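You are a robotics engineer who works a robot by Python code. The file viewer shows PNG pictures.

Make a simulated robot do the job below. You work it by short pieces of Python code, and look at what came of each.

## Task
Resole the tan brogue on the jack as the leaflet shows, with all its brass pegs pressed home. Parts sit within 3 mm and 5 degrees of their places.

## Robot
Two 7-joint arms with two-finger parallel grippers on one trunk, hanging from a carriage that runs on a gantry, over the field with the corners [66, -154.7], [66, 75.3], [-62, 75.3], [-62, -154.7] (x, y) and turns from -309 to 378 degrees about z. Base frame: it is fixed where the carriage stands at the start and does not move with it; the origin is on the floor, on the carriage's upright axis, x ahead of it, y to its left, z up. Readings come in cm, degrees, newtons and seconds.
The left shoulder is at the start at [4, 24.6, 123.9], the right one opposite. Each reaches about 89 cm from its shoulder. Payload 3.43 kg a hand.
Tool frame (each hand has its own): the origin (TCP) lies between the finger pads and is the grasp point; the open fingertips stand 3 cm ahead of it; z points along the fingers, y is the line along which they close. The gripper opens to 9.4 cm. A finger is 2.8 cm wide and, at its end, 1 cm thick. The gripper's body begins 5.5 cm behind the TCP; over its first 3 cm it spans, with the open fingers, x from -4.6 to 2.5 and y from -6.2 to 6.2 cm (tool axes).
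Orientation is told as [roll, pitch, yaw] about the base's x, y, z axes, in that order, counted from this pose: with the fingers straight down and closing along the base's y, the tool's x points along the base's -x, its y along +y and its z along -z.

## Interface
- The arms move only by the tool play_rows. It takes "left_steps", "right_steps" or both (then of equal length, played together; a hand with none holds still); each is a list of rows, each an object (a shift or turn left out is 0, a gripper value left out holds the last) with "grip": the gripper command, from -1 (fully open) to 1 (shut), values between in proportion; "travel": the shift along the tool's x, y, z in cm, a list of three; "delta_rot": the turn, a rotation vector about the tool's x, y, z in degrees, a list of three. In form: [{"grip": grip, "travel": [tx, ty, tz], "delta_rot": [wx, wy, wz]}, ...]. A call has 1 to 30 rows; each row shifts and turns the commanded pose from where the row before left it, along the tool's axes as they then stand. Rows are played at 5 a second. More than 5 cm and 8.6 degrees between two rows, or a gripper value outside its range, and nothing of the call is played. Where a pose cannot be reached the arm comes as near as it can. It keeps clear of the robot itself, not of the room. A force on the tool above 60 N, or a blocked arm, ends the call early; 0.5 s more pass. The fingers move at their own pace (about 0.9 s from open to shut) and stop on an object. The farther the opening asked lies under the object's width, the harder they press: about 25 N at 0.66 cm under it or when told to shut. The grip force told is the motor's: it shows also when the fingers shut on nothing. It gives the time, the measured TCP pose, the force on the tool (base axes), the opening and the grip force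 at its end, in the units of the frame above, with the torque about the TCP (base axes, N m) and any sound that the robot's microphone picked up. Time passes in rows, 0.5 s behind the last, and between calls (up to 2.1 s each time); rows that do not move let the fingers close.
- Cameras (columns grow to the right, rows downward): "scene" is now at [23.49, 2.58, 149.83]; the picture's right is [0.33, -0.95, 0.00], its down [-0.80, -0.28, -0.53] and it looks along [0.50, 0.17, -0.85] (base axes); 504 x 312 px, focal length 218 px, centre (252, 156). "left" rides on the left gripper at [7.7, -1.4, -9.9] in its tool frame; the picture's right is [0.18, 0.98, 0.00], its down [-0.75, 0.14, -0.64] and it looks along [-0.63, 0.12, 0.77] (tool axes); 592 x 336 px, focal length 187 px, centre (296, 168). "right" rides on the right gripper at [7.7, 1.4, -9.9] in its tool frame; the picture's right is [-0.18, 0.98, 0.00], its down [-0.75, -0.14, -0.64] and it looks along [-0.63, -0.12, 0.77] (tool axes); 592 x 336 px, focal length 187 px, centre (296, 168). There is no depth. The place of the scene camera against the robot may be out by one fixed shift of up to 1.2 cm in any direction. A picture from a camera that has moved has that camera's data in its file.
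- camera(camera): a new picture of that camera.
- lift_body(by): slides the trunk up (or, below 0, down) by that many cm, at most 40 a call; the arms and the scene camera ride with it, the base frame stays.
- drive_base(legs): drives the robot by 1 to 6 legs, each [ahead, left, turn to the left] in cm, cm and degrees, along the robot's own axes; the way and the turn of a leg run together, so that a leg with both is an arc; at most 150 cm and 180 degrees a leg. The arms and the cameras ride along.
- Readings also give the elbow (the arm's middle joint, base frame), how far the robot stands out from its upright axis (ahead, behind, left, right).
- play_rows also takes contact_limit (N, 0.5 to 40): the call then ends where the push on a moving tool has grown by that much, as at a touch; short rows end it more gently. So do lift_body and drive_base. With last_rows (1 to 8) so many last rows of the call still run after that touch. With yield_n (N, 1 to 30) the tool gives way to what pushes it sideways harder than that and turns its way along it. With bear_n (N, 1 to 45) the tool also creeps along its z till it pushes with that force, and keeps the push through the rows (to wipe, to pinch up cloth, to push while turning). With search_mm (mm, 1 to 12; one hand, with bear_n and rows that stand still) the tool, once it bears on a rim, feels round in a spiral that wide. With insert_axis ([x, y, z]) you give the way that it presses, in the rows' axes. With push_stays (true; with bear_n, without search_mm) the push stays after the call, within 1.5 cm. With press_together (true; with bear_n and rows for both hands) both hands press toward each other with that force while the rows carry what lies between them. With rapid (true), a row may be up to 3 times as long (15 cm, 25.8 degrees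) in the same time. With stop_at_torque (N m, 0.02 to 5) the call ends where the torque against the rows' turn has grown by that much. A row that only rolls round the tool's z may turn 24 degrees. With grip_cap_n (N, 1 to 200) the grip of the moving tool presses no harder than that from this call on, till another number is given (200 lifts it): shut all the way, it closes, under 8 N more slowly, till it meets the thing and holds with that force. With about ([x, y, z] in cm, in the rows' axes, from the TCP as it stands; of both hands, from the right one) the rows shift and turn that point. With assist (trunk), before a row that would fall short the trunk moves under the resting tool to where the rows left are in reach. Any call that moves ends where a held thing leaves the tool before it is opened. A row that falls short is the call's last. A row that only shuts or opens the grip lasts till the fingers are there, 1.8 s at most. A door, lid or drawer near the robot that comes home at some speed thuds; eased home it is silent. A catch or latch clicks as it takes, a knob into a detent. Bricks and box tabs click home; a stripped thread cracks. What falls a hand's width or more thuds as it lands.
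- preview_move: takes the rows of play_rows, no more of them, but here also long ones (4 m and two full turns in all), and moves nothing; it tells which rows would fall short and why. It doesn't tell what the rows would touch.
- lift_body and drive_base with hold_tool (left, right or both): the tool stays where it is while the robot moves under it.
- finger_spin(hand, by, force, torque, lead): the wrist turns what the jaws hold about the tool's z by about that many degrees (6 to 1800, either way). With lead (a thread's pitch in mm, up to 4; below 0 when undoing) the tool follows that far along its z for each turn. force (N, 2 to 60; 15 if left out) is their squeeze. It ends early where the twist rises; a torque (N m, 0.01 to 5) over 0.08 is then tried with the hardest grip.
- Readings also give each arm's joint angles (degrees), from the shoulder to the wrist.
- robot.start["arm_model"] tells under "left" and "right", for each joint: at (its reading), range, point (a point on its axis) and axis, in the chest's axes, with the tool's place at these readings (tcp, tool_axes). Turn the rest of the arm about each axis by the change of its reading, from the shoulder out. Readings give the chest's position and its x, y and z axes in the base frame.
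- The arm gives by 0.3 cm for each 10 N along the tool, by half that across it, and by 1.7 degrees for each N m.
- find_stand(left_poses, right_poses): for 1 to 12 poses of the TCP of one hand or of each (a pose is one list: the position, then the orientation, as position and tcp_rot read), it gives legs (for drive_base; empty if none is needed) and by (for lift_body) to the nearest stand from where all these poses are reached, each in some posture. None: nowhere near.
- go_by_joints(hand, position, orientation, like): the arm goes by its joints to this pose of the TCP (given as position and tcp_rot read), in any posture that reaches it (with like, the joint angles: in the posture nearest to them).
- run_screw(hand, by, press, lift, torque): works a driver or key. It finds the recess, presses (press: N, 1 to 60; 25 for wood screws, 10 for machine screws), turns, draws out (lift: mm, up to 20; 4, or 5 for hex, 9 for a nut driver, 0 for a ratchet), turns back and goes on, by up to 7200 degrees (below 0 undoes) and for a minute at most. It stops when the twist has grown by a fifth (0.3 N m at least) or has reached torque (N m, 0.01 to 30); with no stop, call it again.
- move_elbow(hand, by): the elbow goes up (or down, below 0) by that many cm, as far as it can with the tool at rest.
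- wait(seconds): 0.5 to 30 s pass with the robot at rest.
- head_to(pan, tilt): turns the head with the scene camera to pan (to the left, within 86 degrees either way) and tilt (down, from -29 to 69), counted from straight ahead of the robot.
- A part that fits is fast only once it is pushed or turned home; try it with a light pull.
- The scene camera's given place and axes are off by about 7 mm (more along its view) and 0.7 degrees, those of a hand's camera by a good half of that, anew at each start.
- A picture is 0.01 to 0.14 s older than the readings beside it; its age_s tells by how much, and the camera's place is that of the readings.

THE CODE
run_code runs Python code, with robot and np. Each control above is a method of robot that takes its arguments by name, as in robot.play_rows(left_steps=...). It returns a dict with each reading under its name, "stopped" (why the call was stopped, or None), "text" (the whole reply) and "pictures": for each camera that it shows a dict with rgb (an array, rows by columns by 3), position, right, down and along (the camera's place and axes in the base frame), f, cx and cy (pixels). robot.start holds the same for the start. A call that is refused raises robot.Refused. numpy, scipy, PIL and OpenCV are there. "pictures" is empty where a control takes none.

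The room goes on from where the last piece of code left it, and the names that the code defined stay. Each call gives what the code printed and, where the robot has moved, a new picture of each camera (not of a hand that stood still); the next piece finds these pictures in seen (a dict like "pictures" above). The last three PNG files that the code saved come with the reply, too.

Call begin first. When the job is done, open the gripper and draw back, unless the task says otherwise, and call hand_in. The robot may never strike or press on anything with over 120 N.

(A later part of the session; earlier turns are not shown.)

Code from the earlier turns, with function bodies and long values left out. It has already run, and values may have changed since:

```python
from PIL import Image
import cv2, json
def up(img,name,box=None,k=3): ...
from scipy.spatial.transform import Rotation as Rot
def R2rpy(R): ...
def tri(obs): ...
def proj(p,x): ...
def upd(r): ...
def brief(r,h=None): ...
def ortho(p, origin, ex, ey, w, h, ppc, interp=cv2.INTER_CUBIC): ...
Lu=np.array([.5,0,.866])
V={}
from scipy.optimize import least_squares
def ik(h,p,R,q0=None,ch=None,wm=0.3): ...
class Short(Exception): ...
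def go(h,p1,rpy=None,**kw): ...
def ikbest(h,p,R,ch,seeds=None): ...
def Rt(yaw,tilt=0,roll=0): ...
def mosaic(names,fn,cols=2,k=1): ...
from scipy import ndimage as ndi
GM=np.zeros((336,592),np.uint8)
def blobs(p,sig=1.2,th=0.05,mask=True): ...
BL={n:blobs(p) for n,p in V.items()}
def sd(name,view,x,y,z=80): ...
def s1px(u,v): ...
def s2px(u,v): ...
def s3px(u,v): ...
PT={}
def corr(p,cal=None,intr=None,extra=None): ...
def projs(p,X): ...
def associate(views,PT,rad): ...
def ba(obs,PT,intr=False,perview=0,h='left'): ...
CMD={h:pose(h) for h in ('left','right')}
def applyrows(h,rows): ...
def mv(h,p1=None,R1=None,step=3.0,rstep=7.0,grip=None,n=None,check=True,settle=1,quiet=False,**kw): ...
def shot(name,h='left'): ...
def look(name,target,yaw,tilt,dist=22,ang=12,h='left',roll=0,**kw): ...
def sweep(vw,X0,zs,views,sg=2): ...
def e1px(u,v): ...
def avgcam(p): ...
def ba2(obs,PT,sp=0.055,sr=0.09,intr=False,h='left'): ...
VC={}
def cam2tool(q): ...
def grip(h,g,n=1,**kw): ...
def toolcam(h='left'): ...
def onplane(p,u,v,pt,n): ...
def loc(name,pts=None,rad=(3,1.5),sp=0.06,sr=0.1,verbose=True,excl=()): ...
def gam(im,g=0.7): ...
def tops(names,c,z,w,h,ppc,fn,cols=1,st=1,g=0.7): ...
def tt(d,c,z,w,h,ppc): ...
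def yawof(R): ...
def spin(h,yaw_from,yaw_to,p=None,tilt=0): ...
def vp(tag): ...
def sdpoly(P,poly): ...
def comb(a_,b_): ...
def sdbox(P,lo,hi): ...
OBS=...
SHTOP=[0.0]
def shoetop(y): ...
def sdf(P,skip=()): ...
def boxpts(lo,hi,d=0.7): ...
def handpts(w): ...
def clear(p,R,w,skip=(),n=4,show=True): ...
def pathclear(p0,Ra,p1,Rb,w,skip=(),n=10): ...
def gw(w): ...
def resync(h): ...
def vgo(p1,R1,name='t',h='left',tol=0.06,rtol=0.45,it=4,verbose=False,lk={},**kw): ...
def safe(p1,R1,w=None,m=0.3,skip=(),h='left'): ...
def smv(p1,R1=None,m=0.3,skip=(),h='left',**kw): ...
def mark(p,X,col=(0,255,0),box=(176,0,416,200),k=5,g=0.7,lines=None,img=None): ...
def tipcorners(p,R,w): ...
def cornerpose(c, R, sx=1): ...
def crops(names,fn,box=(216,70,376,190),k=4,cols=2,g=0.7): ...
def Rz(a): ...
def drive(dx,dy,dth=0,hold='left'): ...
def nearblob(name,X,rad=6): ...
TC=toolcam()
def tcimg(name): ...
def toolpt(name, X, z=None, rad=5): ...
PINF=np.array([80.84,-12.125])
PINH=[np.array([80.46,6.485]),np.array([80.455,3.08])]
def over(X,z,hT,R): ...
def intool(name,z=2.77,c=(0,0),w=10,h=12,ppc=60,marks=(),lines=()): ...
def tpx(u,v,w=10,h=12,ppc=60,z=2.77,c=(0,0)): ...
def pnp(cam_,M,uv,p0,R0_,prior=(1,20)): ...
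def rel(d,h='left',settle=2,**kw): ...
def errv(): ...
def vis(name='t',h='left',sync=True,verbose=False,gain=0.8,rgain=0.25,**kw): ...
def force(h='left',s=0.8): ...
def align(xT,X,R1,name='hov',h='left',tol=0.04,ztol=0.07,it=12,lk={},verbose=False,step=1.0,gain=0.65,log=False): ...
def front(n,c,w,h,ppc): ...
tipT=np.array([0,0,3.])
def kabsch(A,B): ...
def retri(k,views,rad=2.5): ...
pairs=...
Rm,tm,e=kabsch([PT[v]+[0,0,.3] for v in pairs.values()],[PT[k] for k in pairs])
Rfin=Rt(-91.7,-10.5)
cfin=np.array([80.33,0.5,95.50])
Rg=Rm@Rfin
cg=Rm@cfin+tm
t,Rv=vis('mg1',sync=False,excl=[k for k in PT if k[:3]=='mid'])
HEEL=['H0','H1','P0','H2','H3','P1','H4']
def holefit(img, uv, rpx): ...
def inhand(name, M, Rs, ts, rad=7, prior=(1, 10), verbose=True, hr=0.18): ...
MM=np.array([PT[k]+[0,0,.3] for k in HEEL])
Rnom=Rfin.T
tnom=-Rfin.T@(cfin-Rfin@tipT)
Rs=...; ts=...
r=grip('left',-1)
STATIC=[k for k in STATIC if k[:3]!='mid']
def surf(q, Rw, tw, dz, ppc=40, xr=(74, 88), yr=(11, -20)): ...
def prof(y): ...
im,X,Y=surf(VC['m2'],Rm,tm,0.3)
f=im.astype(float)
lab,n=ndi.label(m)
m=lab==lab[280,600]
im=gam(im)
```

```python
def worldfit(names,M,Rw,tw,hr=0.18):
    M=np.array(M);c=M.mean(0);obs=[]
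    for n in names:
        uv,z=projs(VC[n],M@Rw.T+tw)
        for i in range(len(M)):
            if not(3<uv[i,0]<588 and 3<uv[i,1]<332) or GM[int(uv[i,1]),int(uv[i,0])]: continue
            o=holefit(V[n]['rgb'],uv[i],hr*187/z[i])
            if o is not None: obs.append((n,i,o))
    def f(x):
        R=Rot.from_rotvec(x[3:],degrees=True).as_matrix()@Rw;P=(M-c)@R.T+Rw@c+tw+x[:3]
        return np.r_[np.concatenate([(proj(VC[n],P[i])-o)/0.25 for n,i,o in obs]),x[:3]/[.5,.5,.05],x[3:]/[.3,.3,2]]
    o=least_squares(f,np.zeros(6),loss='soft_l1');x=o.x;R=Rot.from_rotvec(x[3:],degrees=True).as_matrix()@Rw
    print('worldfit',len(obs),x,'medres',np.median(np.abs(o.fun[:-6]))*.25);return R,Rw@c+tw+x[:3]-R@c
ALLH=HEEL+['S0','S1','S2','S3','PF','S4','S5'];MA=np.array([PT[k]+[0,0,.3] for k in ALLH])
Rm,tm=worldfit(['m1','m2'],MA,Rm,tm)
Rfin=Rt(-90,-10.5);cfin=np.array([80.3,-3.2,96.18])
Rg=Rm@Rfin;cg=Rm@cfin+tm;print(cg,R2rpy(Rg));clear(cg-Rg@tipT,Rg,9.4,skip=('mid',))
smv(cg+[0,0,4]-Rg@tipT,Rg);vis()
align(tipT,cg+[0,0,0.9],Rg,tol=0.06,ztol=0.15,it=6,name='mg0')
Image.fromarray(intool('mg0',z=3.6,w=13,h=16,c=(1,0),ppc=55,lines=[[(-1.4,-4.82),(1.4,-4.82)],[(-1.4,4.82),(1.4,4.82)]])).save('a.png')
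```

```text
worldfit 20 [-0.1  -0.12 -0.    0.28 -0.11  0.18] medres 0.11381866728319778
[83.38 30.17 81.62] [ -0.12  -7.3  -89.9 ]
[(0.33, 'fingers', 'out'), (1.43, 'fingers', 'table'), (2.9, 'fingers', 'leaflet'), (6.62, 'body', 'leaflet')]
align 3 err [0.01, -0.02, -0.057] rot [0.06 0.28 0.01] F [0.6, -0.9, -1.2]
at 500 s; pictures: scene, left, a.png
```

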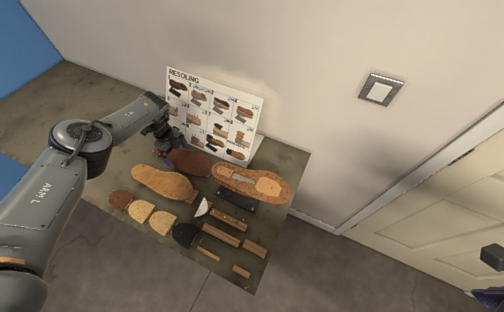

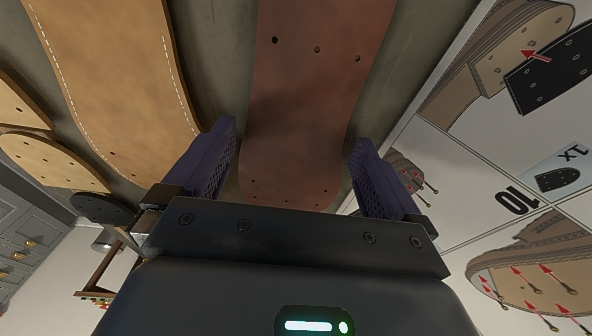

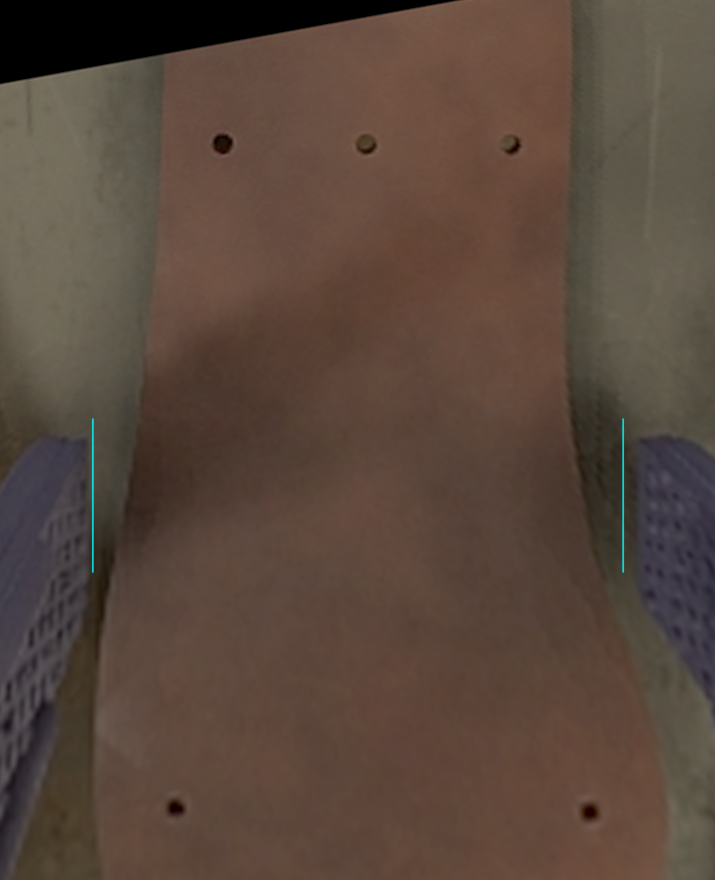

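```python
align(tipT,cg,Rg,tol=0.1,ztol=0.04,it=6,name='mg0')
r=grip('left',1);r=upd(robot.wait(seconds=0.7));brief(r,'left');t,Rv=vis('mg1',sync=False);print(t,R2rpy(Rv))
Rnom=Rfin.T;tnom=-Rfin.T@(cfin-Rfin@tipT)
VIS=['H3','P1','H4','S0','S1'];MV=np.array([PT[k]+[0,0,.3] for k in VIS])
inhand('mg0',MV,Rnom,tnom);Rs,ts=inhand('mg1',MV,Rnom,tnom)
r=rel([0,0,1.0],n=4,quiet=False);shot('mg2');Rs,ts=inhand('mg2',MV,Rs,ts)
r=rel([0,0,1.0],n=4,quiet=False);shot('mg3');Rs,ts=inhand('mg3',MV,Rs,ts);print(force(s=3));shot('mg4');Rs,ts=inhand('mg4',MV,Rs,ts)
mosaic([intool(n,z=2.7,w=13,h=16,c=(1,0),ppc=36) for n in ('mg0','mg1','mg4')],'a.png',3)
```

```text
align 2 err [0.034, 0.05, 0.029] rot [0.03 0.16 0.08] F [-0.4, 0.6, 1.2] 
left t 503.1 pos [83.5, 30.61, 84.56] rot [-0.3, -7.2, -89.9] F [-0.1, -0.3, -0.1] T [0.05, 0.02, -0.01] w 8.9 g 24.8 stop None
[83.42 30.61 84.53] [ -0.35  -7.27 -89.84]
mg0 n 5 maxres 0.17 centre [1.4  0.24 2.67] rot vs nominal [-0.48  0.12  0.12]
mg1 n 5 maxres 0.18 centre [1.44 0.25 2.58] rot vs nominal [-0.13  0.01  0.1 ]
left t 504.4 pos [83.46, 30.57, 85.82] rot [-0.3, -7.2, -89.9] F [0.9, 0.5, -0.9] T [0.04, 0.0, 0.01] w 8.9 g 24.8 stop None
    cmd [83.42 30.6  85.62] meas-cmd [ 0.04 -0.03  0.2 ] rot err 0.2 q [73.7, 40.7, -117.9, 34.8, -55.4, 29.6, 4.4]
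mg2 n 5 maxres 0.18 centre [1.44 0.25 2.59] rot vs nominal [0.06 0.01 0.04]
left t 505.7 pos [83.4, 30.62, 86.57] rot [-0.3, -7.2, -89.9] F [0.1, 0.1, -0.8] T [0.07, 0.0, 0.02] w 8.9 g 25.0 stop None
    cmd [83.42 30.6  86.62] meas-cmd [-0.02  0.02 -0.05] rot err 0.2 q [75.0, 42.1, -117.2, 37.2, -56.5, 28.3, 4.3]
mg3 n 5 maxres 0.13 centre [1.44 0.25 2.58] rot vs nominal [-0.05  0.08  0.06]
[-0.02  0.06 -0.88]
mg4 n 5 maxres 0.19 centre [1.44 0.25 2.59] rot vs nominal [-0.07  0.06  0.09]
at 509 s; pictures: scene, left, a.png
```

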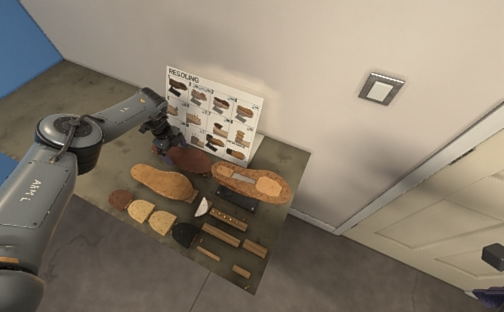

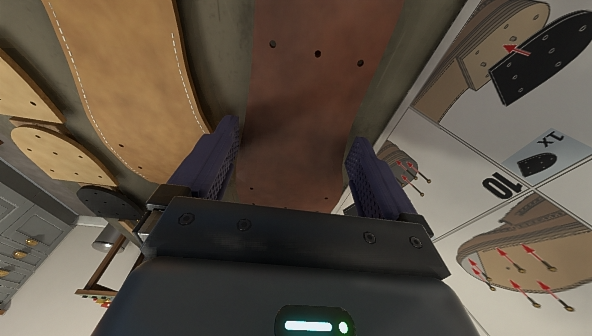

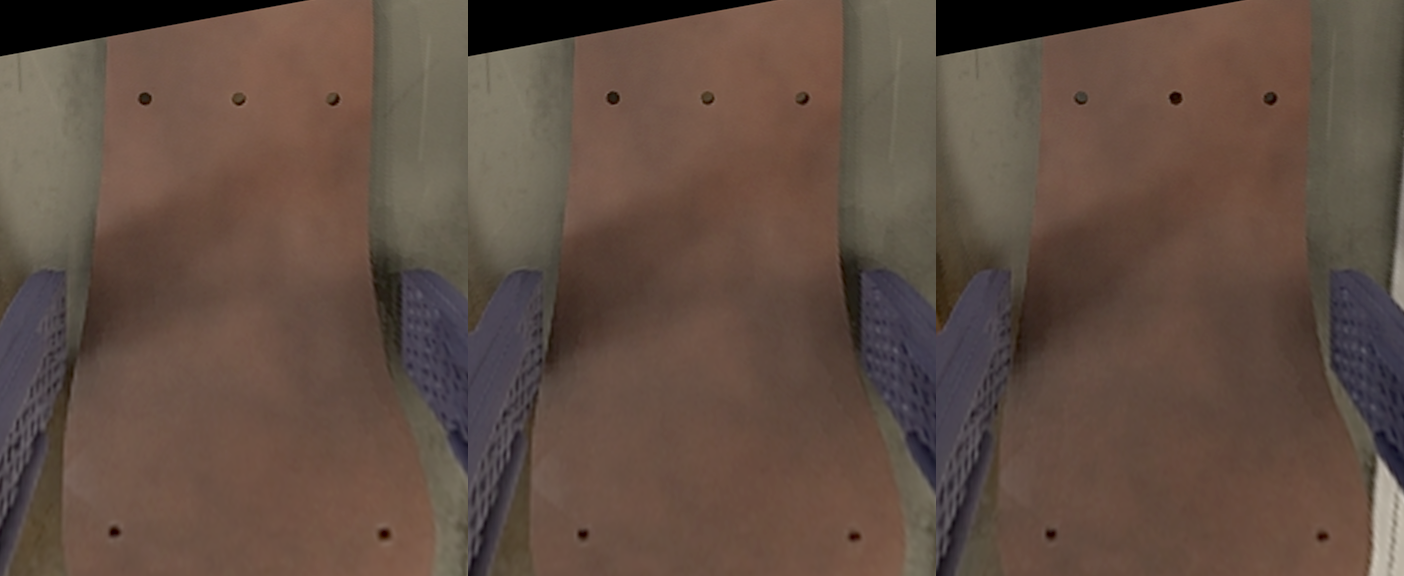

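```python
LO=np.array([100.0,16,93.5]);LW,LH,LPP=34,32,14
Lex=np.array([0,-1.,0]);Ley=-Lu.copy()
def lortho(q):
    g=dict(q);im=q['rgb'].astype('f4').mean(2);im=np.log(im+10);im[GM>0]=np.nan
    g['rgb']=np.pad(im[2:-2,2:-2],2,constant_values=np.nan)
    W=int(LW*LPP);H=int(LH*LPP);xs=(np.arange(W)-W/2)/LPP;ys=(np.arange(H)-H/2)/LPP
    P=LO+xs[None,:,None]*Lex+ys[:,None,None]*Ley;d=P-q['position'];z=d@q['along']
    u=q['cx']+q['f']*(d@q['right'])/z;v=q['cy']+q['f']*(d@q['down'])/z;u[z<=1]=-10
    o=cv2.remap(g['rgb'],(u-.5).astype('f4'),(v-.5).astype('f4'),cv2.INTER_LINEAR,borderMode=cv2.BORDER_CONSTANT,borderValue=np.nan)
    return cv2.GaussianBlur(o,(7,7),1.2)
def lpt(u,v): return LO+(u-int(LW*LPP)/2)/LPP*Lex+(v-int(LH*LPP)/2)/LPP*Ley
def lpx(X): return np.array([(X-LO)@Lex*LPP+int(LW*LPP)/2,(X-LO)@Ley*LPP+int(LH*LPP)/2])
def match(o,T,u,v,sr):
    r_=T.shape[0]//2;u=int(round(u));v=int(round(v))
    if min(u,v)<r_+sr or v+r_+sr+1>o.shape[0] or u+r_+sr+1>o.shape[1]: return None
    w=o[v-r_-sr:v+r_+sr+1,u-r_-sr:u+r_+sr+1]
    if np.isnan(w).any(): return None
    c=cv2.matchTemplate(w,T,cv2.TM_CCOEFF_NORMED);j,i=np.unravel_index(c.argmax(),c.shape)
    if c[j,i]<0.88 or min(i,j)==0 or max(i,j)==2*sr: return None
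    H=np.array([[c[j,i+1]+c[j,i-1]-2*c[j,i],(c[j+1,i+1]+c[j-1,i-1]-c[j+1,i-1]-c[j-1,i+1])/4],[0,c[j+1,i]+c[j-1,i]-2*c[j,i]]]);H[1,0]=H[0,1]
    o_=-np.linalg.solve(H,[(c[j,i+1]-c[j,i-1])/2,(c[j+1,i]-c[j-1,i])/2])
    if np.abs(o_).max()>1: return None
    return np.array([u+i-sr+o_[0],v+j-sr+o_[1]])
def buildleaf(refs,views,sr):
    OO={n:lortho(VC[n]) for n in set(views)|set(refs)};out=[];used=np.zeros(OO[refs[0]].shape,'u1')
    for rf in refs:
        o=OO[rf];msk=(ndi.binary_erosion(~np.isnan(o),iterations=13)&(used==0)).astype('u1')
        yy,xx=np.mgrid[:o.shape[0],:o.shape[1]];Yw=LO[1]-(xx-o.shape[1]/2)/LPP;Zw=LO[2]+(yy-o.shape[0]/2)/LPP*Ley[2]
        msk&=((Yw>3)&(Zw>82)&(Zw<104.5)).astype('u1')
        cs=cv2.goodFeaturesToTrack(np.nan_to_num(o,nan=5),70,0.06,16,mask=msk,blockSize=13)
        for u,v in ([] if cs is None else cs[:,0].astype(int)):
            T=o[v-10:v+11,u-10:u+11].copy();ob=[]
            for n in OO:
                m=match(OO[n],T,u,v,sr)
                if m is not None: ob.append((VC[n],*proj(VC[n],lpt(*m))))
            if len(ob)>=5:
                X,e=tri(ob)
                if np.median(e)<0.04: out.append((X,T,len(ob),np.median(e)));cv2.circle(used,(int(u),int(v)),14,1,-1)
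    return out
lv=['ref1','ref2','ref3','e1','e2','e5','e6','e7','e9','c3','c4','d4','m1','m2','m3','c11','side1','h3']
for it,sr in enumerate((16,8,5)):
    LM=buildleaf(['ref2','ref3','e6','m3'],lv,sr);X=np.array([l[0] for l in LM]);c=X.mean(0);n=np.linalg.svd(X-c)[2][2];n*=np.sign(n[2])
    print(len(LM),c,n,np.std((X-c)@n).round(3),np.median([l[3] for l in LM]))
    if it<2:
        LO=LO-((LO-c)@n)*n;Lex=np.array([0,-1.,0]);Lex-=n*(Lex@n);Lex/=np.linalg.norm(Lex);Ley=np.cross(Lex,n);Ley*=-np.sign(Ley[2])
LN=n
o=lortho(VC['ref3']);im=cv2.cvtColor(np.clip((np.nan_to_num(o,nan=3)-3)*100,0,255).astype('u1'),cv2.COLOR_GRAY2RGB)
for l in LM: cv2.circle(im,tuple(int(x) for x in lpx(l[0])),3,(255,0,0),1)
up(im,'a.png',k=2)
```

```text
38 [95.91 19.58 87.93] [-0.87 -0.    0.5 ] 0.014 0.02
51 [96.23 19.93 88.48] [-0.87 -0.    0.5 ] 0.012 0.02
55 [96.42 19.91 88.8 ] [-0.87 -0.    0.5 ] 0.012 0.02
at 509 s; pictures: a.png
```

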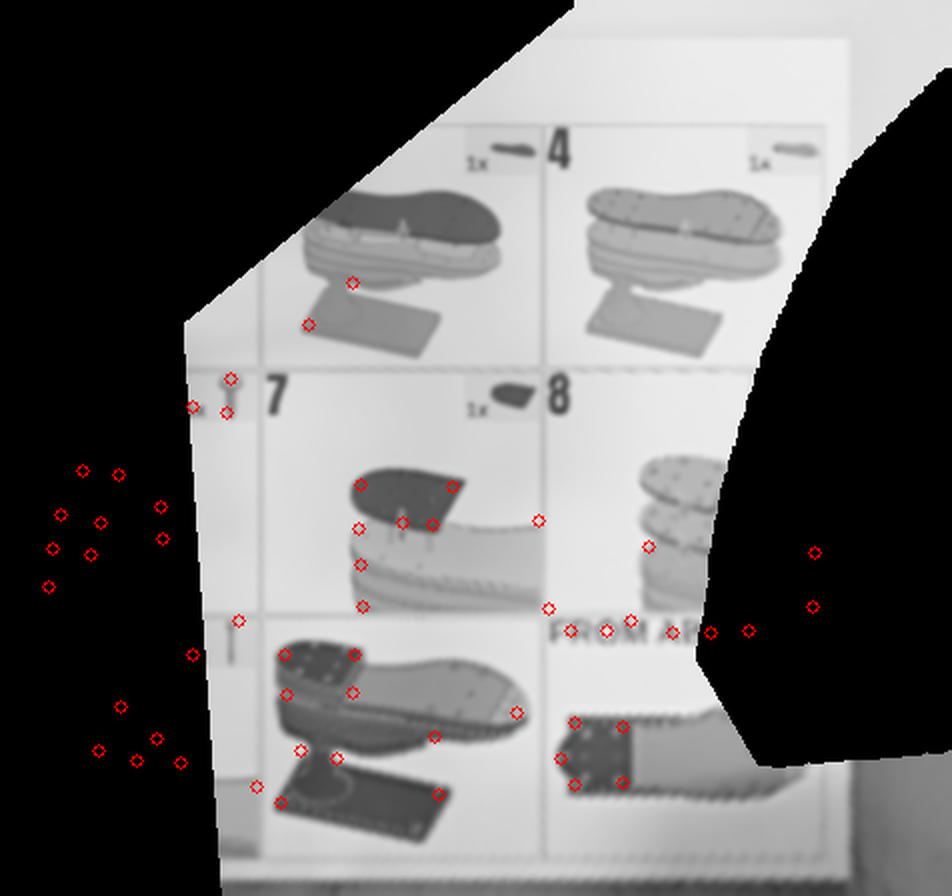

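```python
used=np.zeros(o.shape,'u1')
for l in LM: cv2.circle(used,tuple(int(x) for x in lpx(l[0])),11,1,-1)
OO={n:lortho(VC[n]) for n in lv}
for rf in ('ref1','ref2','e6'):
    o=OO[rf];msk=(ndi.binary_erosion(~np.isnan(o),iterations=12)&(used==0)).astype('u1')
    yy,xx=np.mgrid[:o.shape[0],:o.shape[1]];Yw=LO[1]-(xx-o.shape[1]/2)/LPP;Zw=LO[2]+(yy-o.shape[0]/2)/LPP*Ley[2]
    msk&=((Yw>2.6)&(Zw>81.3)&(Zw<104.5)).astype('u1')
    cs=cv2.goodFeaturesToTrack(np.nan_to_num(o,nan=5),50,0.015,13,mask=msk,blockSize=13)
    for u,v in cs[:,0].astype(int):
        T=o[v-10:v+11,u-10:u+11].copy();ms=[m for m in (match(OO[n],T,u,v,3) for n in OO) if m is not None]
        if len(ms)>=3 and np.std(ms,0).max()<0.6: LM.append((lpt(*np.median(ms,0)),T,len(ms),0));cv2.circle(used,(int(u),int(v)),11,1,-1)
print(len(LM),sum(l[0][1]<9 for l in LM))
def loc(name,pts=None,rad=(3,1.5),sp=0.06,sr=0.1,verbose=True,excl=(),leaf=True):
    p=V[name];A=avgcam(p);pts=[k for k in (STATIC if pts is None else pts) if k not in excl];X=np.array([PT[k] for k in pts]).reshape(-1,3);ex=np.zeros(6);B=BL[name]
    XL=np.zeros((0,3));OL=np.zeros((0,2));XX=XL;O=OL
    if leaf:
        q=corr(A);o=lortho(q);ob=[(l[0],match(o,l[1],*lpx(l[0]),4)) for l in LM];ob=[(x,proj(q,lpt(*m))) for x,m in ob if m is not None]
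        if ob: XL=np.array([a_[0] for a_ in ob]);OL=np.array([a_[1] for a_ in ob])
    for rd in rad:
        uv,z=projs(corr(A,extra=ex),X);I=[];O=[]
        for i in range(len(pts)):
            if z[i]<3 or len(B)==0: continue
            d=np.linalg.norm(B[:,:2]-uv[i],axis=1);j=d.argmin()
            if d[j]<rd*max(1,18/z[i]): I.append(i);O.append(B[j,:2])
        XX=np.vstack([X[I],XL]);O=np.vstack([np.array(O).reshape(-1,2),OL]);sg=np.r_[np.full(len(I),.2),np.full(len(XL),.3*max(1,np.sqrt(len(XL)/10)))][:,None]
        if not len(XX): break
        f=lambda e:np.r_[((projs(corr(A,extra=e),XX)[0]-O)/sg).ravel(),e[:3]/sp,e[3:]/sr]
        ex=least_squares(f,ex,loss='cauchy',f_scale=2.5).x
    q=corr(A,extra=ex);VC[name]=q;q['n']=(len(XX)-len(XL),len(XL))
    if verbose:
        rs=(projs(q,XX)[0]-O) if len(XX) else np.zeros((1,2))
        t,R=cam2tool(q);print(name,'n',q['n'],'med',round(float(np.median(np.abs(rs))),2),'ex',ex,'tool',t,R2rpy(R))
    return q
NOSHOE=[k for k in STATIC if k[0] not in 'HS']
for n in ('ref1','ref2'):
    keep=VC[n];print('   shoe-based',cam2tool(keep)[0]);loc(n,pts=NOSHOE);VC[n]=keep
p0=CMD['left'][0].copy()
mv('left',[81.5,30,106],step=1.5,quiet=True);shot('t1');Rs,ts=inhand('t1',MV,Rs,ts)
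def toolfor(Rs,ts,dz=0,Rx=np.eye(3)):
    R=Rx@Rs.T;return -R@ts+[0,0,dz],R
pf_,Rf_=toolfor(Rs,ts,6)
smv(pf_,Rf_,step=1.5);vis('t2',verbose=True,pts=NOSHOE);Rs,ts=inhand('t2',MV,Rs,ts)
```

```text
125 26
   shoe-based [ 80.39  -0.5  102.8 ]
ref1 n (5, 16) med 0.05 ex [ 0.03  0.01  0.05 -0.07 -0.06 -0.02] tool [ 80.4  -0.5 102.8] [ -0.04  -8.07 -90.11]
   shoe-based [ 80.66   2.99 106.24]
ref2 n (8, 45) med 0.05 ex [ 0.02 -0.   -0.05 -0.03 -0.02 -0.06] tool [ 80.68   2.98 106.24] [ -0.12   0.04 -90.15]
t1 n 5 maxres 0.27 centre [1.44 0.24 2.56] rot vs nominal [-0.22  0.2   0.09]
t2 n (3, 3) med 0.04 ex [ 0.   -0.03  0.02 -0.01 -0.03 -0.05] tool [ 80.38  -2.7  104.94] [ -0.42 -10.52 -89.67]
t2 n 5 maxres 0.17 centre [1.43 0.24 2.51] rot vs nominal [-0.14  0.78  0.12]
at 516 s; pictures: scene, left
```

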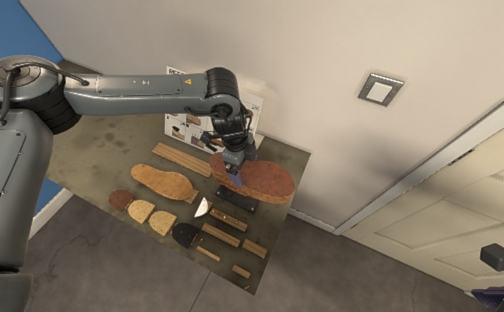

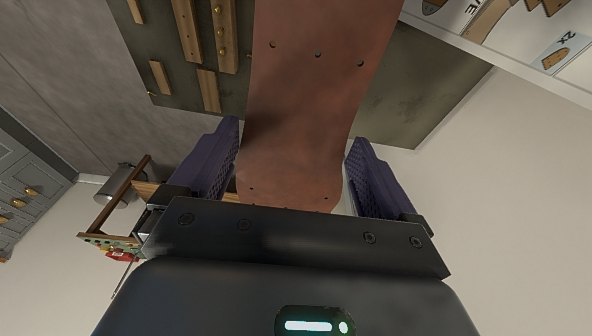

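```python
TO=np.array([78.,-4,80.7]);TW,TH,TP=36,64,9
def tortho(q):
    im=np.log(q['rgb'].astype('f4').mean(2)+10);im[GM>0]=np.nan;im=np.pad(im[2:-2,2:-2],2,constant_values=np.nan)
    W=TW*TP;H=TH*TP;xs=(np.arange(W)-W/2)/TP;ys=(np.arange(H)-H/2)/TP
    P=TO+xs[None,:,None]*np.array([0,-1.,0])+ys[:,None,None]*np.array([-1.,0,0]);d=P-q['position'];z=d@q['along']
    u=q['cx']+q['f']*(d@q['right'])/z;v=q['cy']+q['f']*(d@q['down'])/z;u[z<=1]=-10
    return cv2.GaussianBlur(cv2.remap(im,(u-.5).astype('f4'),(v-.5).astype('f4'),cv2.INTER_LINEAR,borderMode=cv2.BORDER_CONSTANT,borderValue=np.nan),(5,5),0.9)
def tpt(u,v): return TO+np.array([-(v-TH*TP/2)/TP,-(u-TW*TP/2)/TP,0])
def tpx2(q,X):
    d=X-q['position'];P=q['position']+d*(TO[2]-q['position'][2])/d[2];return np.array([TW*TP/2-(P[1]-TO[1])*TP,TH*TP/2-(P[0]-TO[0])*TP])
def buildtable(rf,views):
    OO={n:tortho(VC[n]) for n in views};o=OO[rf];out=[]
    msk=ndi.binary_erosion(~np.isnan(o),iterations=12).astype('u1')
    cs=cv2.goodFeaturesToTrack(np.nan_to_num(o,nan=4),150,0.004,8,mask=msk,blockSize=7)
    for u,v in cs[:,0].astype(int):
        T=o[v-6:v+7,u-6:u+7].copy();ob=[]
        for n in OO:
            m=match(OO[n],T,u,v,5)
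            if m is not None: ob.append((VC[n],*proj(VC[n],tpt(*m))))
        if len(ob)>=5:
            X,e=tri(ob)
            if np.median(e)<0.035 and 79.7<X[2]<83.2: out.append((X,T,VC[rf]['position']))
    return out
TM=buildtable('ref1',['ref1','ref2','ref3','e1','e2','e3','hov','t3','e9','e7','t2']);print(len(TM),np.array([x[0] for x in TM]).round(1).tolist())
def extra_obs(q):
    ob=[]
    o=lortho(q)
    for l in LM:
        m=match(o,l[1],*lpx(l[0]),4)
        if m is not None: ob.append((l[0],proj(q,lpt(*m))))
    near=[l for l in TM if np.linalg.norm(l[2]-q['position'])<12]
    if near:
        o=tortho(q)
        for l in near:
            m=match(o,l[1],*tpx2(q,l[0]),3)
            if m is not None: ob.append((l[0],proj(q,tpt(*m))))
    return ob
def loc(name,pts=None,rad=(3,1.5),sp=0.06,sr=0.1,verbose=True,excl=(),leaf=True):
    p=V[name];A=avgcam(p);pts=[k for k in (STATIC if pts is None else pts) if k not in excl];X=np.array([PT[k] for k in pts]).reshape(-1,3);ex=np.zeros(6);B=BL[name]
    XL=np.zeros((0,3));OL=np.zeros((0,2));XX=XL;O=OL
    if leaf:
        ob=extra_obs(corr(A))
        if ob: XL=np.array([a_[0] for a_ in ob]);OL=np.array([a_[1] for a_ in ob])
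    for rd in rad:
        uv,z=projs(corr(A,extra=ex),X);I=[];O=[]
        for i in range(len(pts)):
            if z[i]<3 or len(B)==0: continue
            d=np.linalg.norm(B[:,:2]-uv[i],axis=1);j=d.argmin()
            if d[j]<rd*max(1,18/z[i]): I.append(i);O.append(B[j,:2])
        XX=np.vstack([X[I],XL]);O=np.vstack([np.array(O).reshape(-1,2),OL]);sg=np.r_[np.full(len(I),.2),np.full(len(XL),.3*max(1,np.sqrt(len(XL)/12)))][:,None]
        if not len(XX): break
        f=lambda e:np.r_[((projs(corr(A,extra=e),XX)[0]-O)/sg).ravel(),e[:3]/sp,e[3:]/sr]
        ex=least_squares(f,ex,loss='cauchy',f_scale=2.5).x
    q=corr(A,extra=ex);VC[name]=q;q['n']=(len(XX)-len(XL),len(XL))
    if verbose:
        rs=(projs(q,XX)[0]-O) if len(XX) else np.zeros((1,2))
        t,R=cam2tool(q);print(name,'n',q['n'],'med',round(float(np.median(np.abs(rs))),2),'ex',ex,'tool',t,R2rpy(R))
    return q
for n in ('ref2','e1','e2','hov'):
    keep=VC[n];print('   shoe-based',cam2tool(keep)[0]);loc(n,pts=NOSHOE);VC[n]=keep
loc('t2',pts=NOSHOE)
STATIC=NOSHOE
def report(name,Rs,ts,keys=('P0','P1','PF')):
    t,R=cam2tool(VC[name]);print('  '+' | '.join('%s %s'%(k,(t+R@(Rs@PT[k]+ts)-PT[k]).round(2).tolist()) for k in keys),'rot',Rot.from_matrix(R@Rs).as_rotvec(degrees=True))
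pf_,Rf_=toolfor(Rs,ts,4);mv('left',pf_,Rf_,step=0.7,quiet=True);vis('t2',verbose=True);Rs,ts=inhand('t2',MV,Rs,ts);report('t2',Rs,ts)
```

```text
12 [[91.7, 2.9, 81.1], [64.8, -8.2, 81.6], [62.7, -8.2, 81.5], [63.6, -2.5, 81.5], [63.6, -4.8, 81.5], [52.9, -19.4, 79.9], [63.8, -10.1, 80.8], [63.7, -7.2, 81.5], [65.0, -10.1, 80.7], [92.0, 3.8, 81.4], [91.3, 3.5, 80.4], [90.8, 0.4, 80.1]]
   shoe-based [ 80.66   2.99 106.24]
ref2 n (8, 52) med 0.06 ex [ 0.02 -0.01 -0.05 -0.03 -0.02 -0.06] tool [ 80.68   2.98 106.23] [ -0.12   0.05 -90.15]
   shoe-based [ 81.41  -1.84 105.98]
e1 n (6, 43) med 0.05 ex [-0.01  0.01  0.02 -0.    0.03 -0.07] tool [ 81.41  -1.85 105.98] [ -0.2    9.89 -89.81]
   shoe-based [ 81.28  -9.94 105.91]
e2 n (4, 1) med 0.04 ex [-0.01  0.02 -0.01  0.03  0.    0.02] tool [ 81.29  -9.96 105.94] [ -0.15   9.91 -89.84]
   shoe-based [83.56 34.37 85.34]
hov n (12, 2) med 0.1 ex [-0.05  0.02 -0.05  0.14 -0.02 -0.01] tool [83.53 34.32 85.34] [ -0.41  -7.49 -91.69]
t2 n (3, 11) med 0.04 ex [ 0.   -0.03  0.02 -0.   -0.03 -0.05] tool [ 80.38  -2.7  104.94] [ -0.42 -10.51 -89.67]
t2 n (3, 10) med 0.04 ex [ 0.01 -0.04  0.01 -0.04 -0.03 -0.04] tool [ 80.35  -2.53 102.92] [ -0.27 -10.97 -89.65]
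t2 n 5 maxres 0.35 centre [1.44 0.24 2.53] rot vs nominal [-0.2   0.51  0.13]
  P0 [-0.05, 0.12, 3.95] | P1 [-0.04, 0.12, 3.95] | PF [0.02, 0.12, 3.93] rot [0.04 0.05 0.2 ]
at 517 s; pictures: scene, left
```

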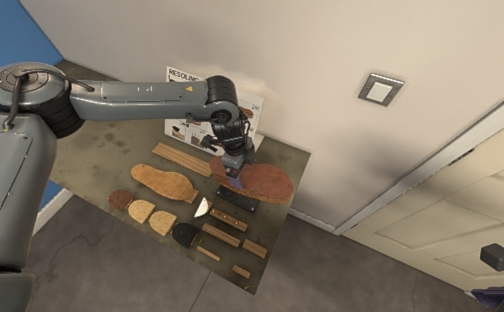

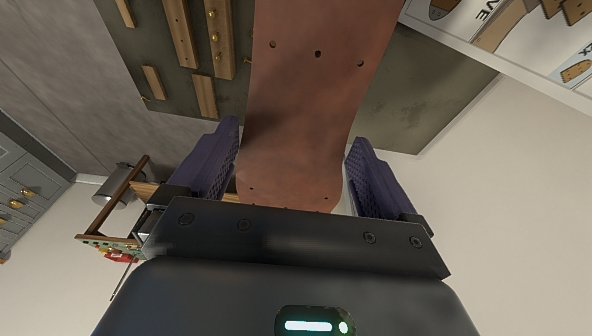

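```python
PH=(PT['P0']+PT['P1'])/2
def avgpose(L):
    R=Rot.from_matrix([l[0] for l in L]).mean().as_matrix();c=np.mean([l[0]@PH+l[1] for l in L],0);return R,c-R@PH
Rf_=Rs.T
align(Rs@PH+ts,PH+[0,0,3.35],Rf_,tol=0.1,ztol=0.1,it=3);a1=inhand('hov',MV,Rs,ts)
Rs,ts=avgpose([(Rs,ts),a1]);Rf_=Rs.T
align(Rs@PH+ts,PH+[0,0,3.1],Rf_,tol=0.03,ztol=0.06,log=True);a1=inhand('hov',MV,Rs,ts);report('hov',*a1)
f0=force();r=rel([0,0,-0.5],n=1);f1=force();vis('t1',sync=False);a2=inhand('t1',MV,Rs,ts);report('t1',*a2);print(f0,f1)
mosaic([intool(n,z=2.55,w=9,h=5,c=(6.5,0),ppc=130) for n in ('hov','t1')],'a.png',1)
```

```text
align 1 err [-0.005, 0.036, -0.047] rot [0.01 0.02 0.18] F [-0.5, 0.0, -1.7] 
hov n 5 maxres 0.22 centre [1.43 0.24 2.58] rot vs nominal [-0.15  0.25  0.13]
align 2 err [0.014, 0.015, -0.057] rot [-0.05 -0.    0.18] F [-1.4, -0.1, -0.9] [[0.06, -0.07, -0.03], [0.01, 0.02, -0.06]]
hov n 5 maxres 0.06 centre [1.43 0.25 2.56] rot vs nominal [-0.33  0.67  0.11]
  P0 [0.01, 0.01, 3.08] | P1 [0.02, 0.01, 3.06] | PF [0.08, 0.01, 3.0] rot [ 0.24 -0.16  0.23]
t1 n 5 maxres 0.21 centre [1.43 0.25 2.57] rot vs nominal [-0.41  0.67  0.09]
  P0 [0.03, 0.03, 2.58] | P1 [0.05, 0.03, 2.57] | PF [0.1, 0.03, 2.54] rot [ 0.14 -0.18  0.22]
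[ 0.27  0.25 -0.7 ] [-0.13 -0.07 -0.52]
at 521 s; pictures: scene, left, a.png
```

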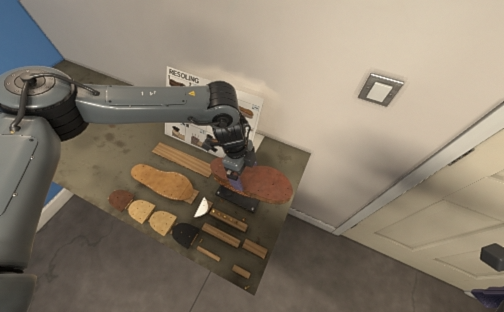

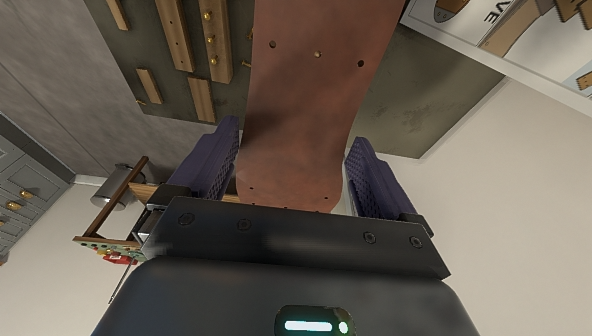

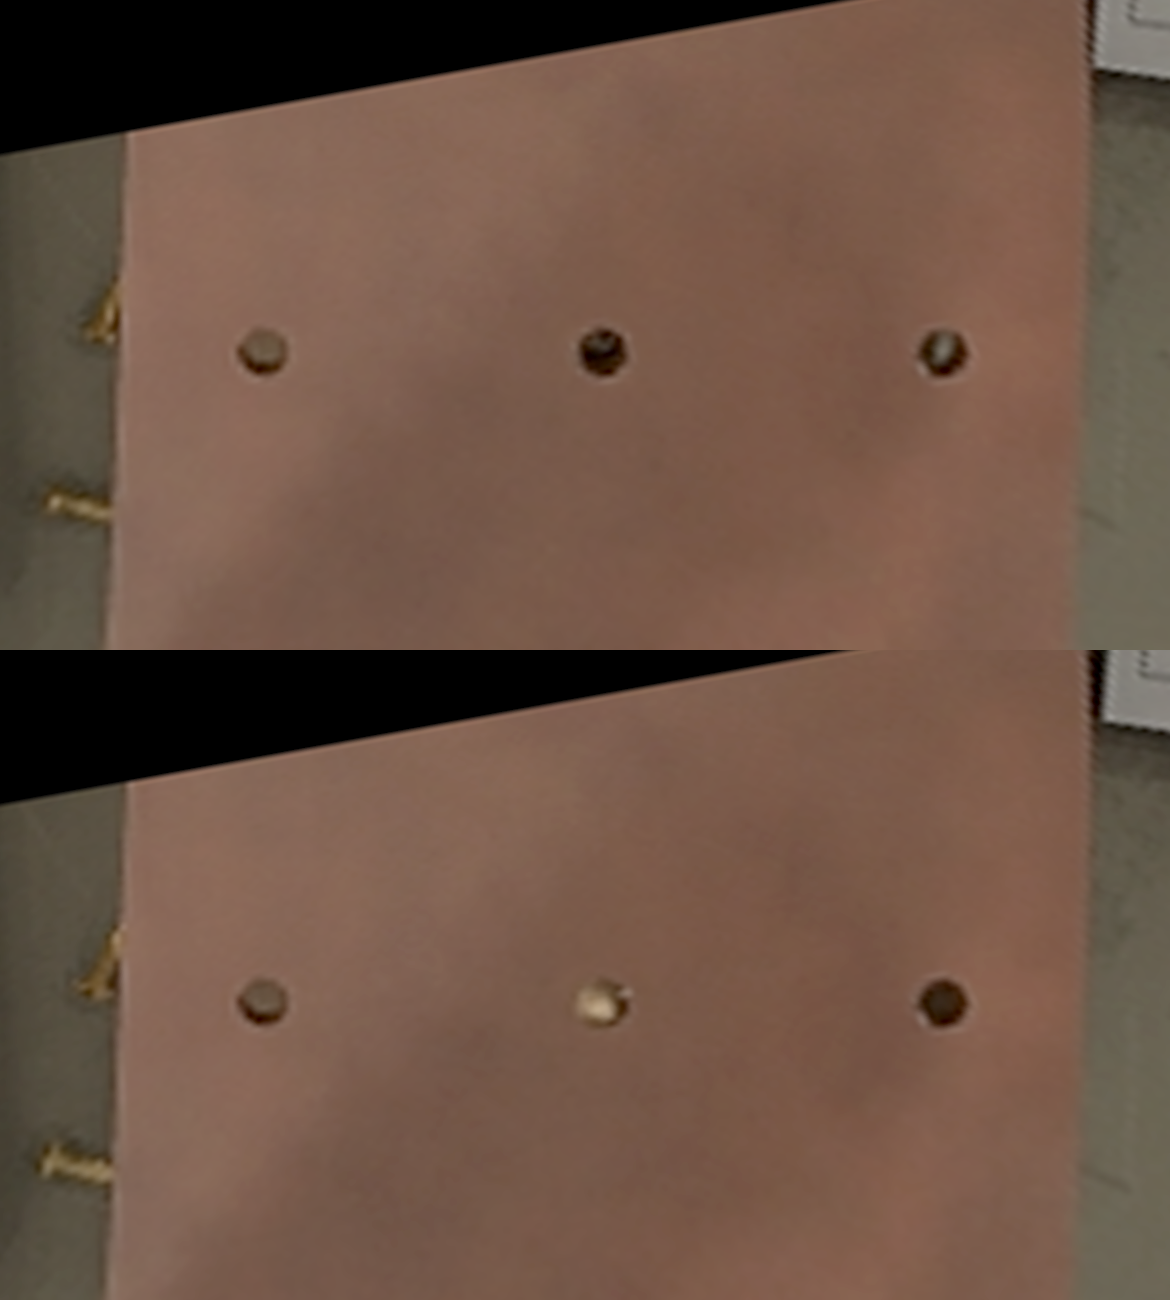

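```python
MV4=np.array([PT[k]+[0,0,.3] for k in ('H3','H4','S0','S1')])
def solestep(Rs,ts,dz,MV4,yawfix=0,name='t1',g=0.6):
    # steer the heel holes toward the pins' axis while going down by dz
    t,R=cam2tool(VC[name]);e=t+R@(Rs@PH+ts)-PH;p0,Ra=CMD['left']
    c=p0+Ra@(Rs@PH+ts);Q=Rz(yawfix);p1=c+Q@(p0-c)+[-g*e[0],-g*e[1],-dz]
    r=mv('left',p1,Q@Ra,n=1,quiet=True,check=False,settle=2);vis(name,sync=False)
    Rs,ts=inhand(name,MV4,Rs,ts,rad=3,prior=(.3,3),verbose=False);report(name,Rs,ts);print('     F',r.get('left_mean force'),r['left_grip_width'],'pitch in hand',Rot.from_matrix(Rs@Rnom.T).as_rotvec(degrees=True))
    return Rs,ts
Rs,ts=a2
for dz,yf in ((0.5,-0.15),(0.5,0),(0.5,0)): Rs,ts=solestep(Rs,ts,dz,MV4,yf)
```

```text
P0 [0.03, 0.03, 2.04] | P1 [0.03, 0.03, 2.02] | PF [-0.0, 0.01, 1.92] rot [ 0.38 -0.07 -0.11]
     F [-0.45, -0.47, -0.84] 8.9 pitch in hand [-0.36  0.83  0.07]
  P0 [0.05, -0.02, 1.99] | P1 [0.05, -0.02, 1.84] | PF [0.02, -0.09, 1.19] rot [ 2.44  0.09 -0.1 ]
     F [-0.71, 0.88, -0.74] 8.9 pitch in hand [-0.24  2.78  0.09]
  P0 [0.02, -0.02, 0.97] | P1 [0.0, -0.02, 0.98] | PF [-0.1, -0.01, 1.02] rot [-0.18 -0.12 -0.36]
     F [-0.42, 3.18, -0.97] 8.84 pitch in hand [-0.36 -0.01  0.36]
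at 524 s; pictures: scene, left
```

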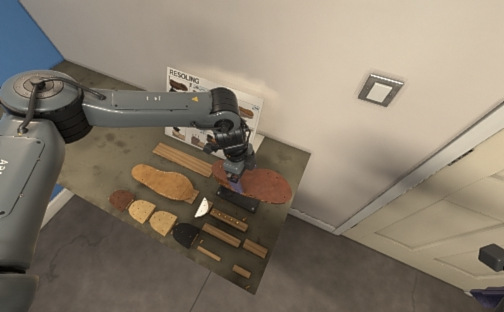

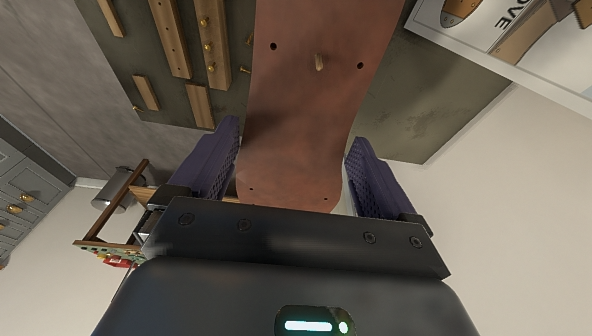

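```python
rel([0,0.05,0.1],n=1);vis('t1',sync=False)
for i in range(4):
    t,R=cam2tool(VC['t1']);e=t+R@(Rs@PT['PF']+ts)-PT['PF']
    if i and abs(e[0])<0.04: break
    Rs,ts=solestep(Rs,ts,0,MV4,float(np.degrees(-e[0]/17)*0.7),g=0.3)
```

```text
P0 [0.03, 0.0, 0.99] | P1 [0.02, 0.0, 1.03] | PF [-0.0, 0.03, 1.22] rot [-0.74  0.04 -0.11]
     F [0.47, 2.46, -1.13] 8.84 pitch in hand [-0.03 -0.59  0.34]
at 525 s; pictures: scene
```

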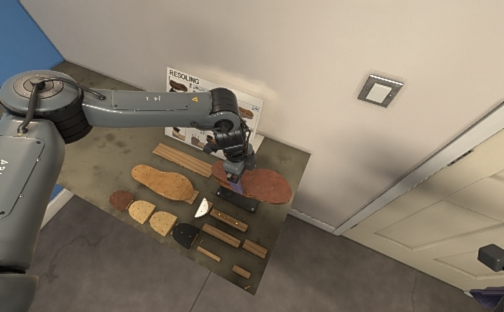

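```python
Rs,ts=solestep(Rs,ts,0.5,MV4,0,g=0.0)
Rs,ts=solestep(Rs,ts,0.3,MV4,0,g=0.0)
```

```text
P0 [0.05, -0.01, 0.73] | P1 [0.05, -0.01, 0.72] | PF [0.03, -0.01, 0.7] rot [ 0.1  -0.15 -0.02]
     F [-0.63, 2.67, 0.4] 8.84 pitch in hand [-0.37  0.28  0.35]
  P0 [0.02, -0.01, 0.44] | P1 [0.02, -0.01, 0.43] | PF [0.01, -0.02, 0.39] rot [ 0.17 -0.16  0.01]
     F [0.18, 2.87, 0.47] 8.84 pitch in hand [-0.32  0.22  0.37]
at 527 s; pictures: scene, left
```

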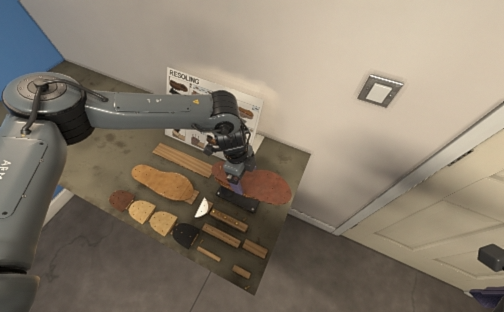

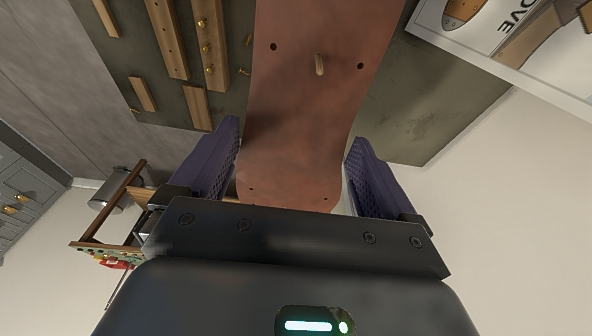

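```python
Rs,ts=solestep(Rs,ts,0.38,MV4,0,g=0.0)
r=grip('left',-1);upd(robot.wait(seconds=0.5));print(force());rel([0,0,4],step=1.0);vis('t1',verbose=True)
smv([81,-8,108],Rt(-90,12));vis('t2',verbose=True)
smv([81,0,108],Rt(-90,10));vis('t3',verbose=True)
Rw,tw=worldfit(['t1','t2','t3'],np.array([PT[k]+[0,0,.3] for k in ALLH if k[0]!='P']),np.eye(3),np.zeros(3))
def surfmark(n,dz,keys=ALLH):
    im,X,Y=surf(VC[n],np.eye(3),np.zeros(3),dz);im=gam(im)
    for k in keys: cv2.circle(im,(int(round((11-PT[k][1])*40)),int(round((88-PT[k][0])*40))),11,(0,255,0),1)
    return im
mosaic([surfmark('t2',.3),surfmark('t3',.3)],'a.png',1)
```

```text
P0 [0.05, -0.01, 0.13] | P1 [0.05, -0.01, 0.12] | PF [0.04, -0.02, 0.06] rot [ 0.2  -0.1  -0.02]
     F [-0.98, 2.91, 0.38] 8.84 pitch in hand [-0.32  0.27  0.36]
[-0.37  0.06  0.28]
t1 n (3, 12) med 0.05 ex [ 0.01 -0.02  0.02 -0.05 -0.03 -0.02] tool [ 80.3   -2.55 102.97] [ -0.23 -10.66 -89.67]
t2 n (5, 11) med 0.05 ex [ 0.01  0.01  0.08 -0.02 -0.05 -0.02] tool [ 80.96  -7.99 108.18] [ -0.18  12.1  -89.94]
t3 n (10, 52) med 0.08 ex [ 0.04  0.02  0.   -0.05 -0.07 -0.07] tool [ 81.    -0.1  107.96] [ -0.05  10.16 -90.04]
worldfit 22 [ 0.02 -0.01  0.07 -0.17  0.03  0.05] medres 0.08407007325791938
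at 534 s; pictures: scene, left, a.png
```

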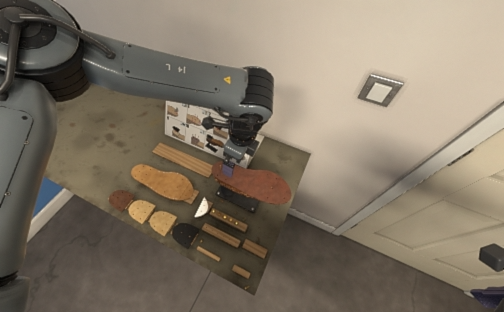

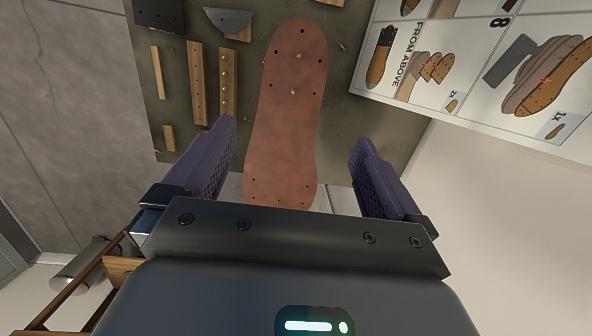

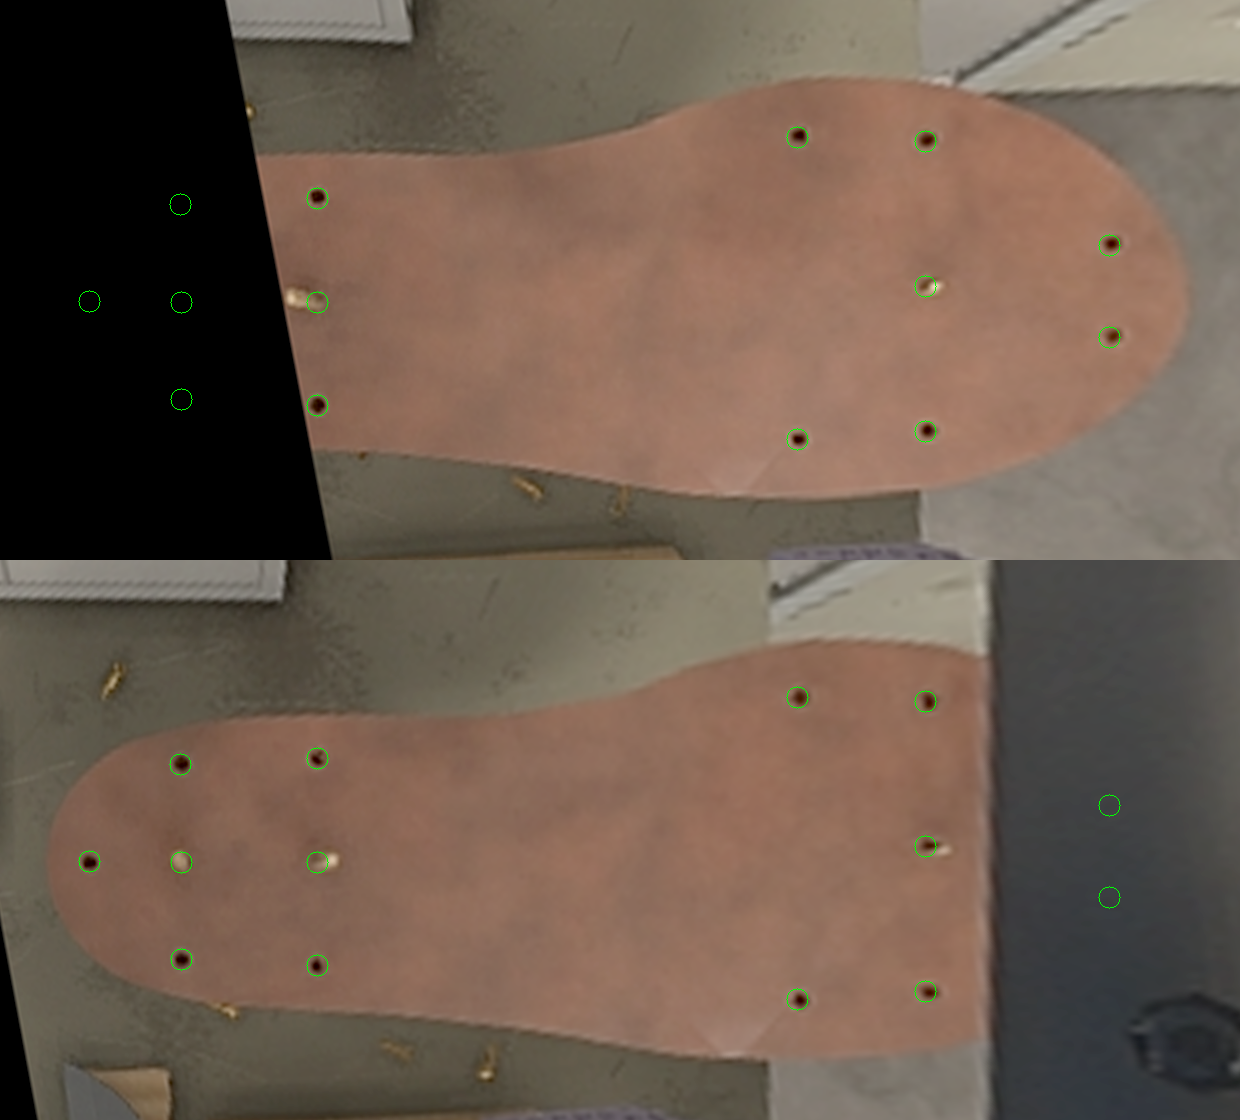

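```python
SHTOP[0]=0.37;OBS['mid']=((81,15.4,80),(86.6,43.5,80.9))
smv([76,14,108],Rt(-90,10))
smv([71,27,100],Rt(-90,10));vis('o1',verbose=True)
smv([71,34,100],Rt(-90,10));vis('o2',verbose=True)
okeys=['H0','H1','P0','H2','H3','P1','H4','S0','S1','S2','PF','S3']
TH_O=0.5;B0=0.36
Ro,to,e=kabsch([PT[k]+[0,0,B0+TH_O] for k in okeys],[PT['out%d'%i] for i in range(12)]);print(Rot.from_matrix(Ro).as_rotvec(degrees=True),e)
print('toe holes in final frame',[(Ro.T@(PT[k]-to)-PT[s_]) for k,s_ in (('out12','S4'),('out13','S5'))])
im,X,Y=surf(VC['o2'],Ro,to,B0+TH_O)
f=im.astype(float);m=((f[...,0]/(f[...,2]+1))>1.75)&(f[...,0]>110);m=ndi.binary_fill_holes(ndi.binary_closing(m,iterations=4));lab,n=ndi.label(m);m=lab==lab[280,600]
print('area',m.sum()/1600,'centroid',X[m].mean(),Y[m].mean())
for y in np.arange(-2,-7,-.5):
    j=int((11-y)*40);xs=X[m[:,j],j];print(y,xs.min().round(2),xs.max().round(2),(xs.max()-xs.min()).round(2))
im=gam(im);im[m^ndi.binary_erosion(m)]=(0,255,0);Image.fromarray(im).save('a.png')
Image.fromarray(gam(ortho(VC['c6'],[67.5,30,81.5],[0,-1,0],[0,0,-1],24,5,55))).save('b.png')
```

```text
o1 n (21, 62) med 0.05 ex [-0.08 -0.02  0.05  0.01  0.06  0.03] tool [71.07 26.93 99.89] [ -0.06  10.08 -90.11]
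o2 n (25, 34) med 0.06 ex [-0.01 -0.02 -0.    0.01 -0.08 -0.05] tool [ 71.23  34.03 100.11] [  0.03  10.03 -90.1 ]
[3.02 0.12 0.91] [0.02 0.01 0.01 0.02 0.02 0.03 0.01 0.01 0.01 0.01 0.02 0.01]
toe holes in final frame [array([ 0.01, -0.01,  0.64]), array([ 0.03, -0.01,  0.66])]
area 191.9775 centroid 81.04407808206692 -4.278667259184019
-2.0 76.3 84.2 7.9
-2.5 76.2 84.25 8.05
-3.0 76.18 84.32 8.15
-3.5 76.08 84.4 8.33
-4.0 76.0 84.5 8.5
-4.5 75.95 84.6 8.65
-5.0 75.88 84.8 8.92
-5.5 75.8 84.98 9.17
-6.0 75.72 85.22 9.5
-6.5 75.68 85.4 9.73
at 538 s; pictures: scene, left, a.png, b.png
```

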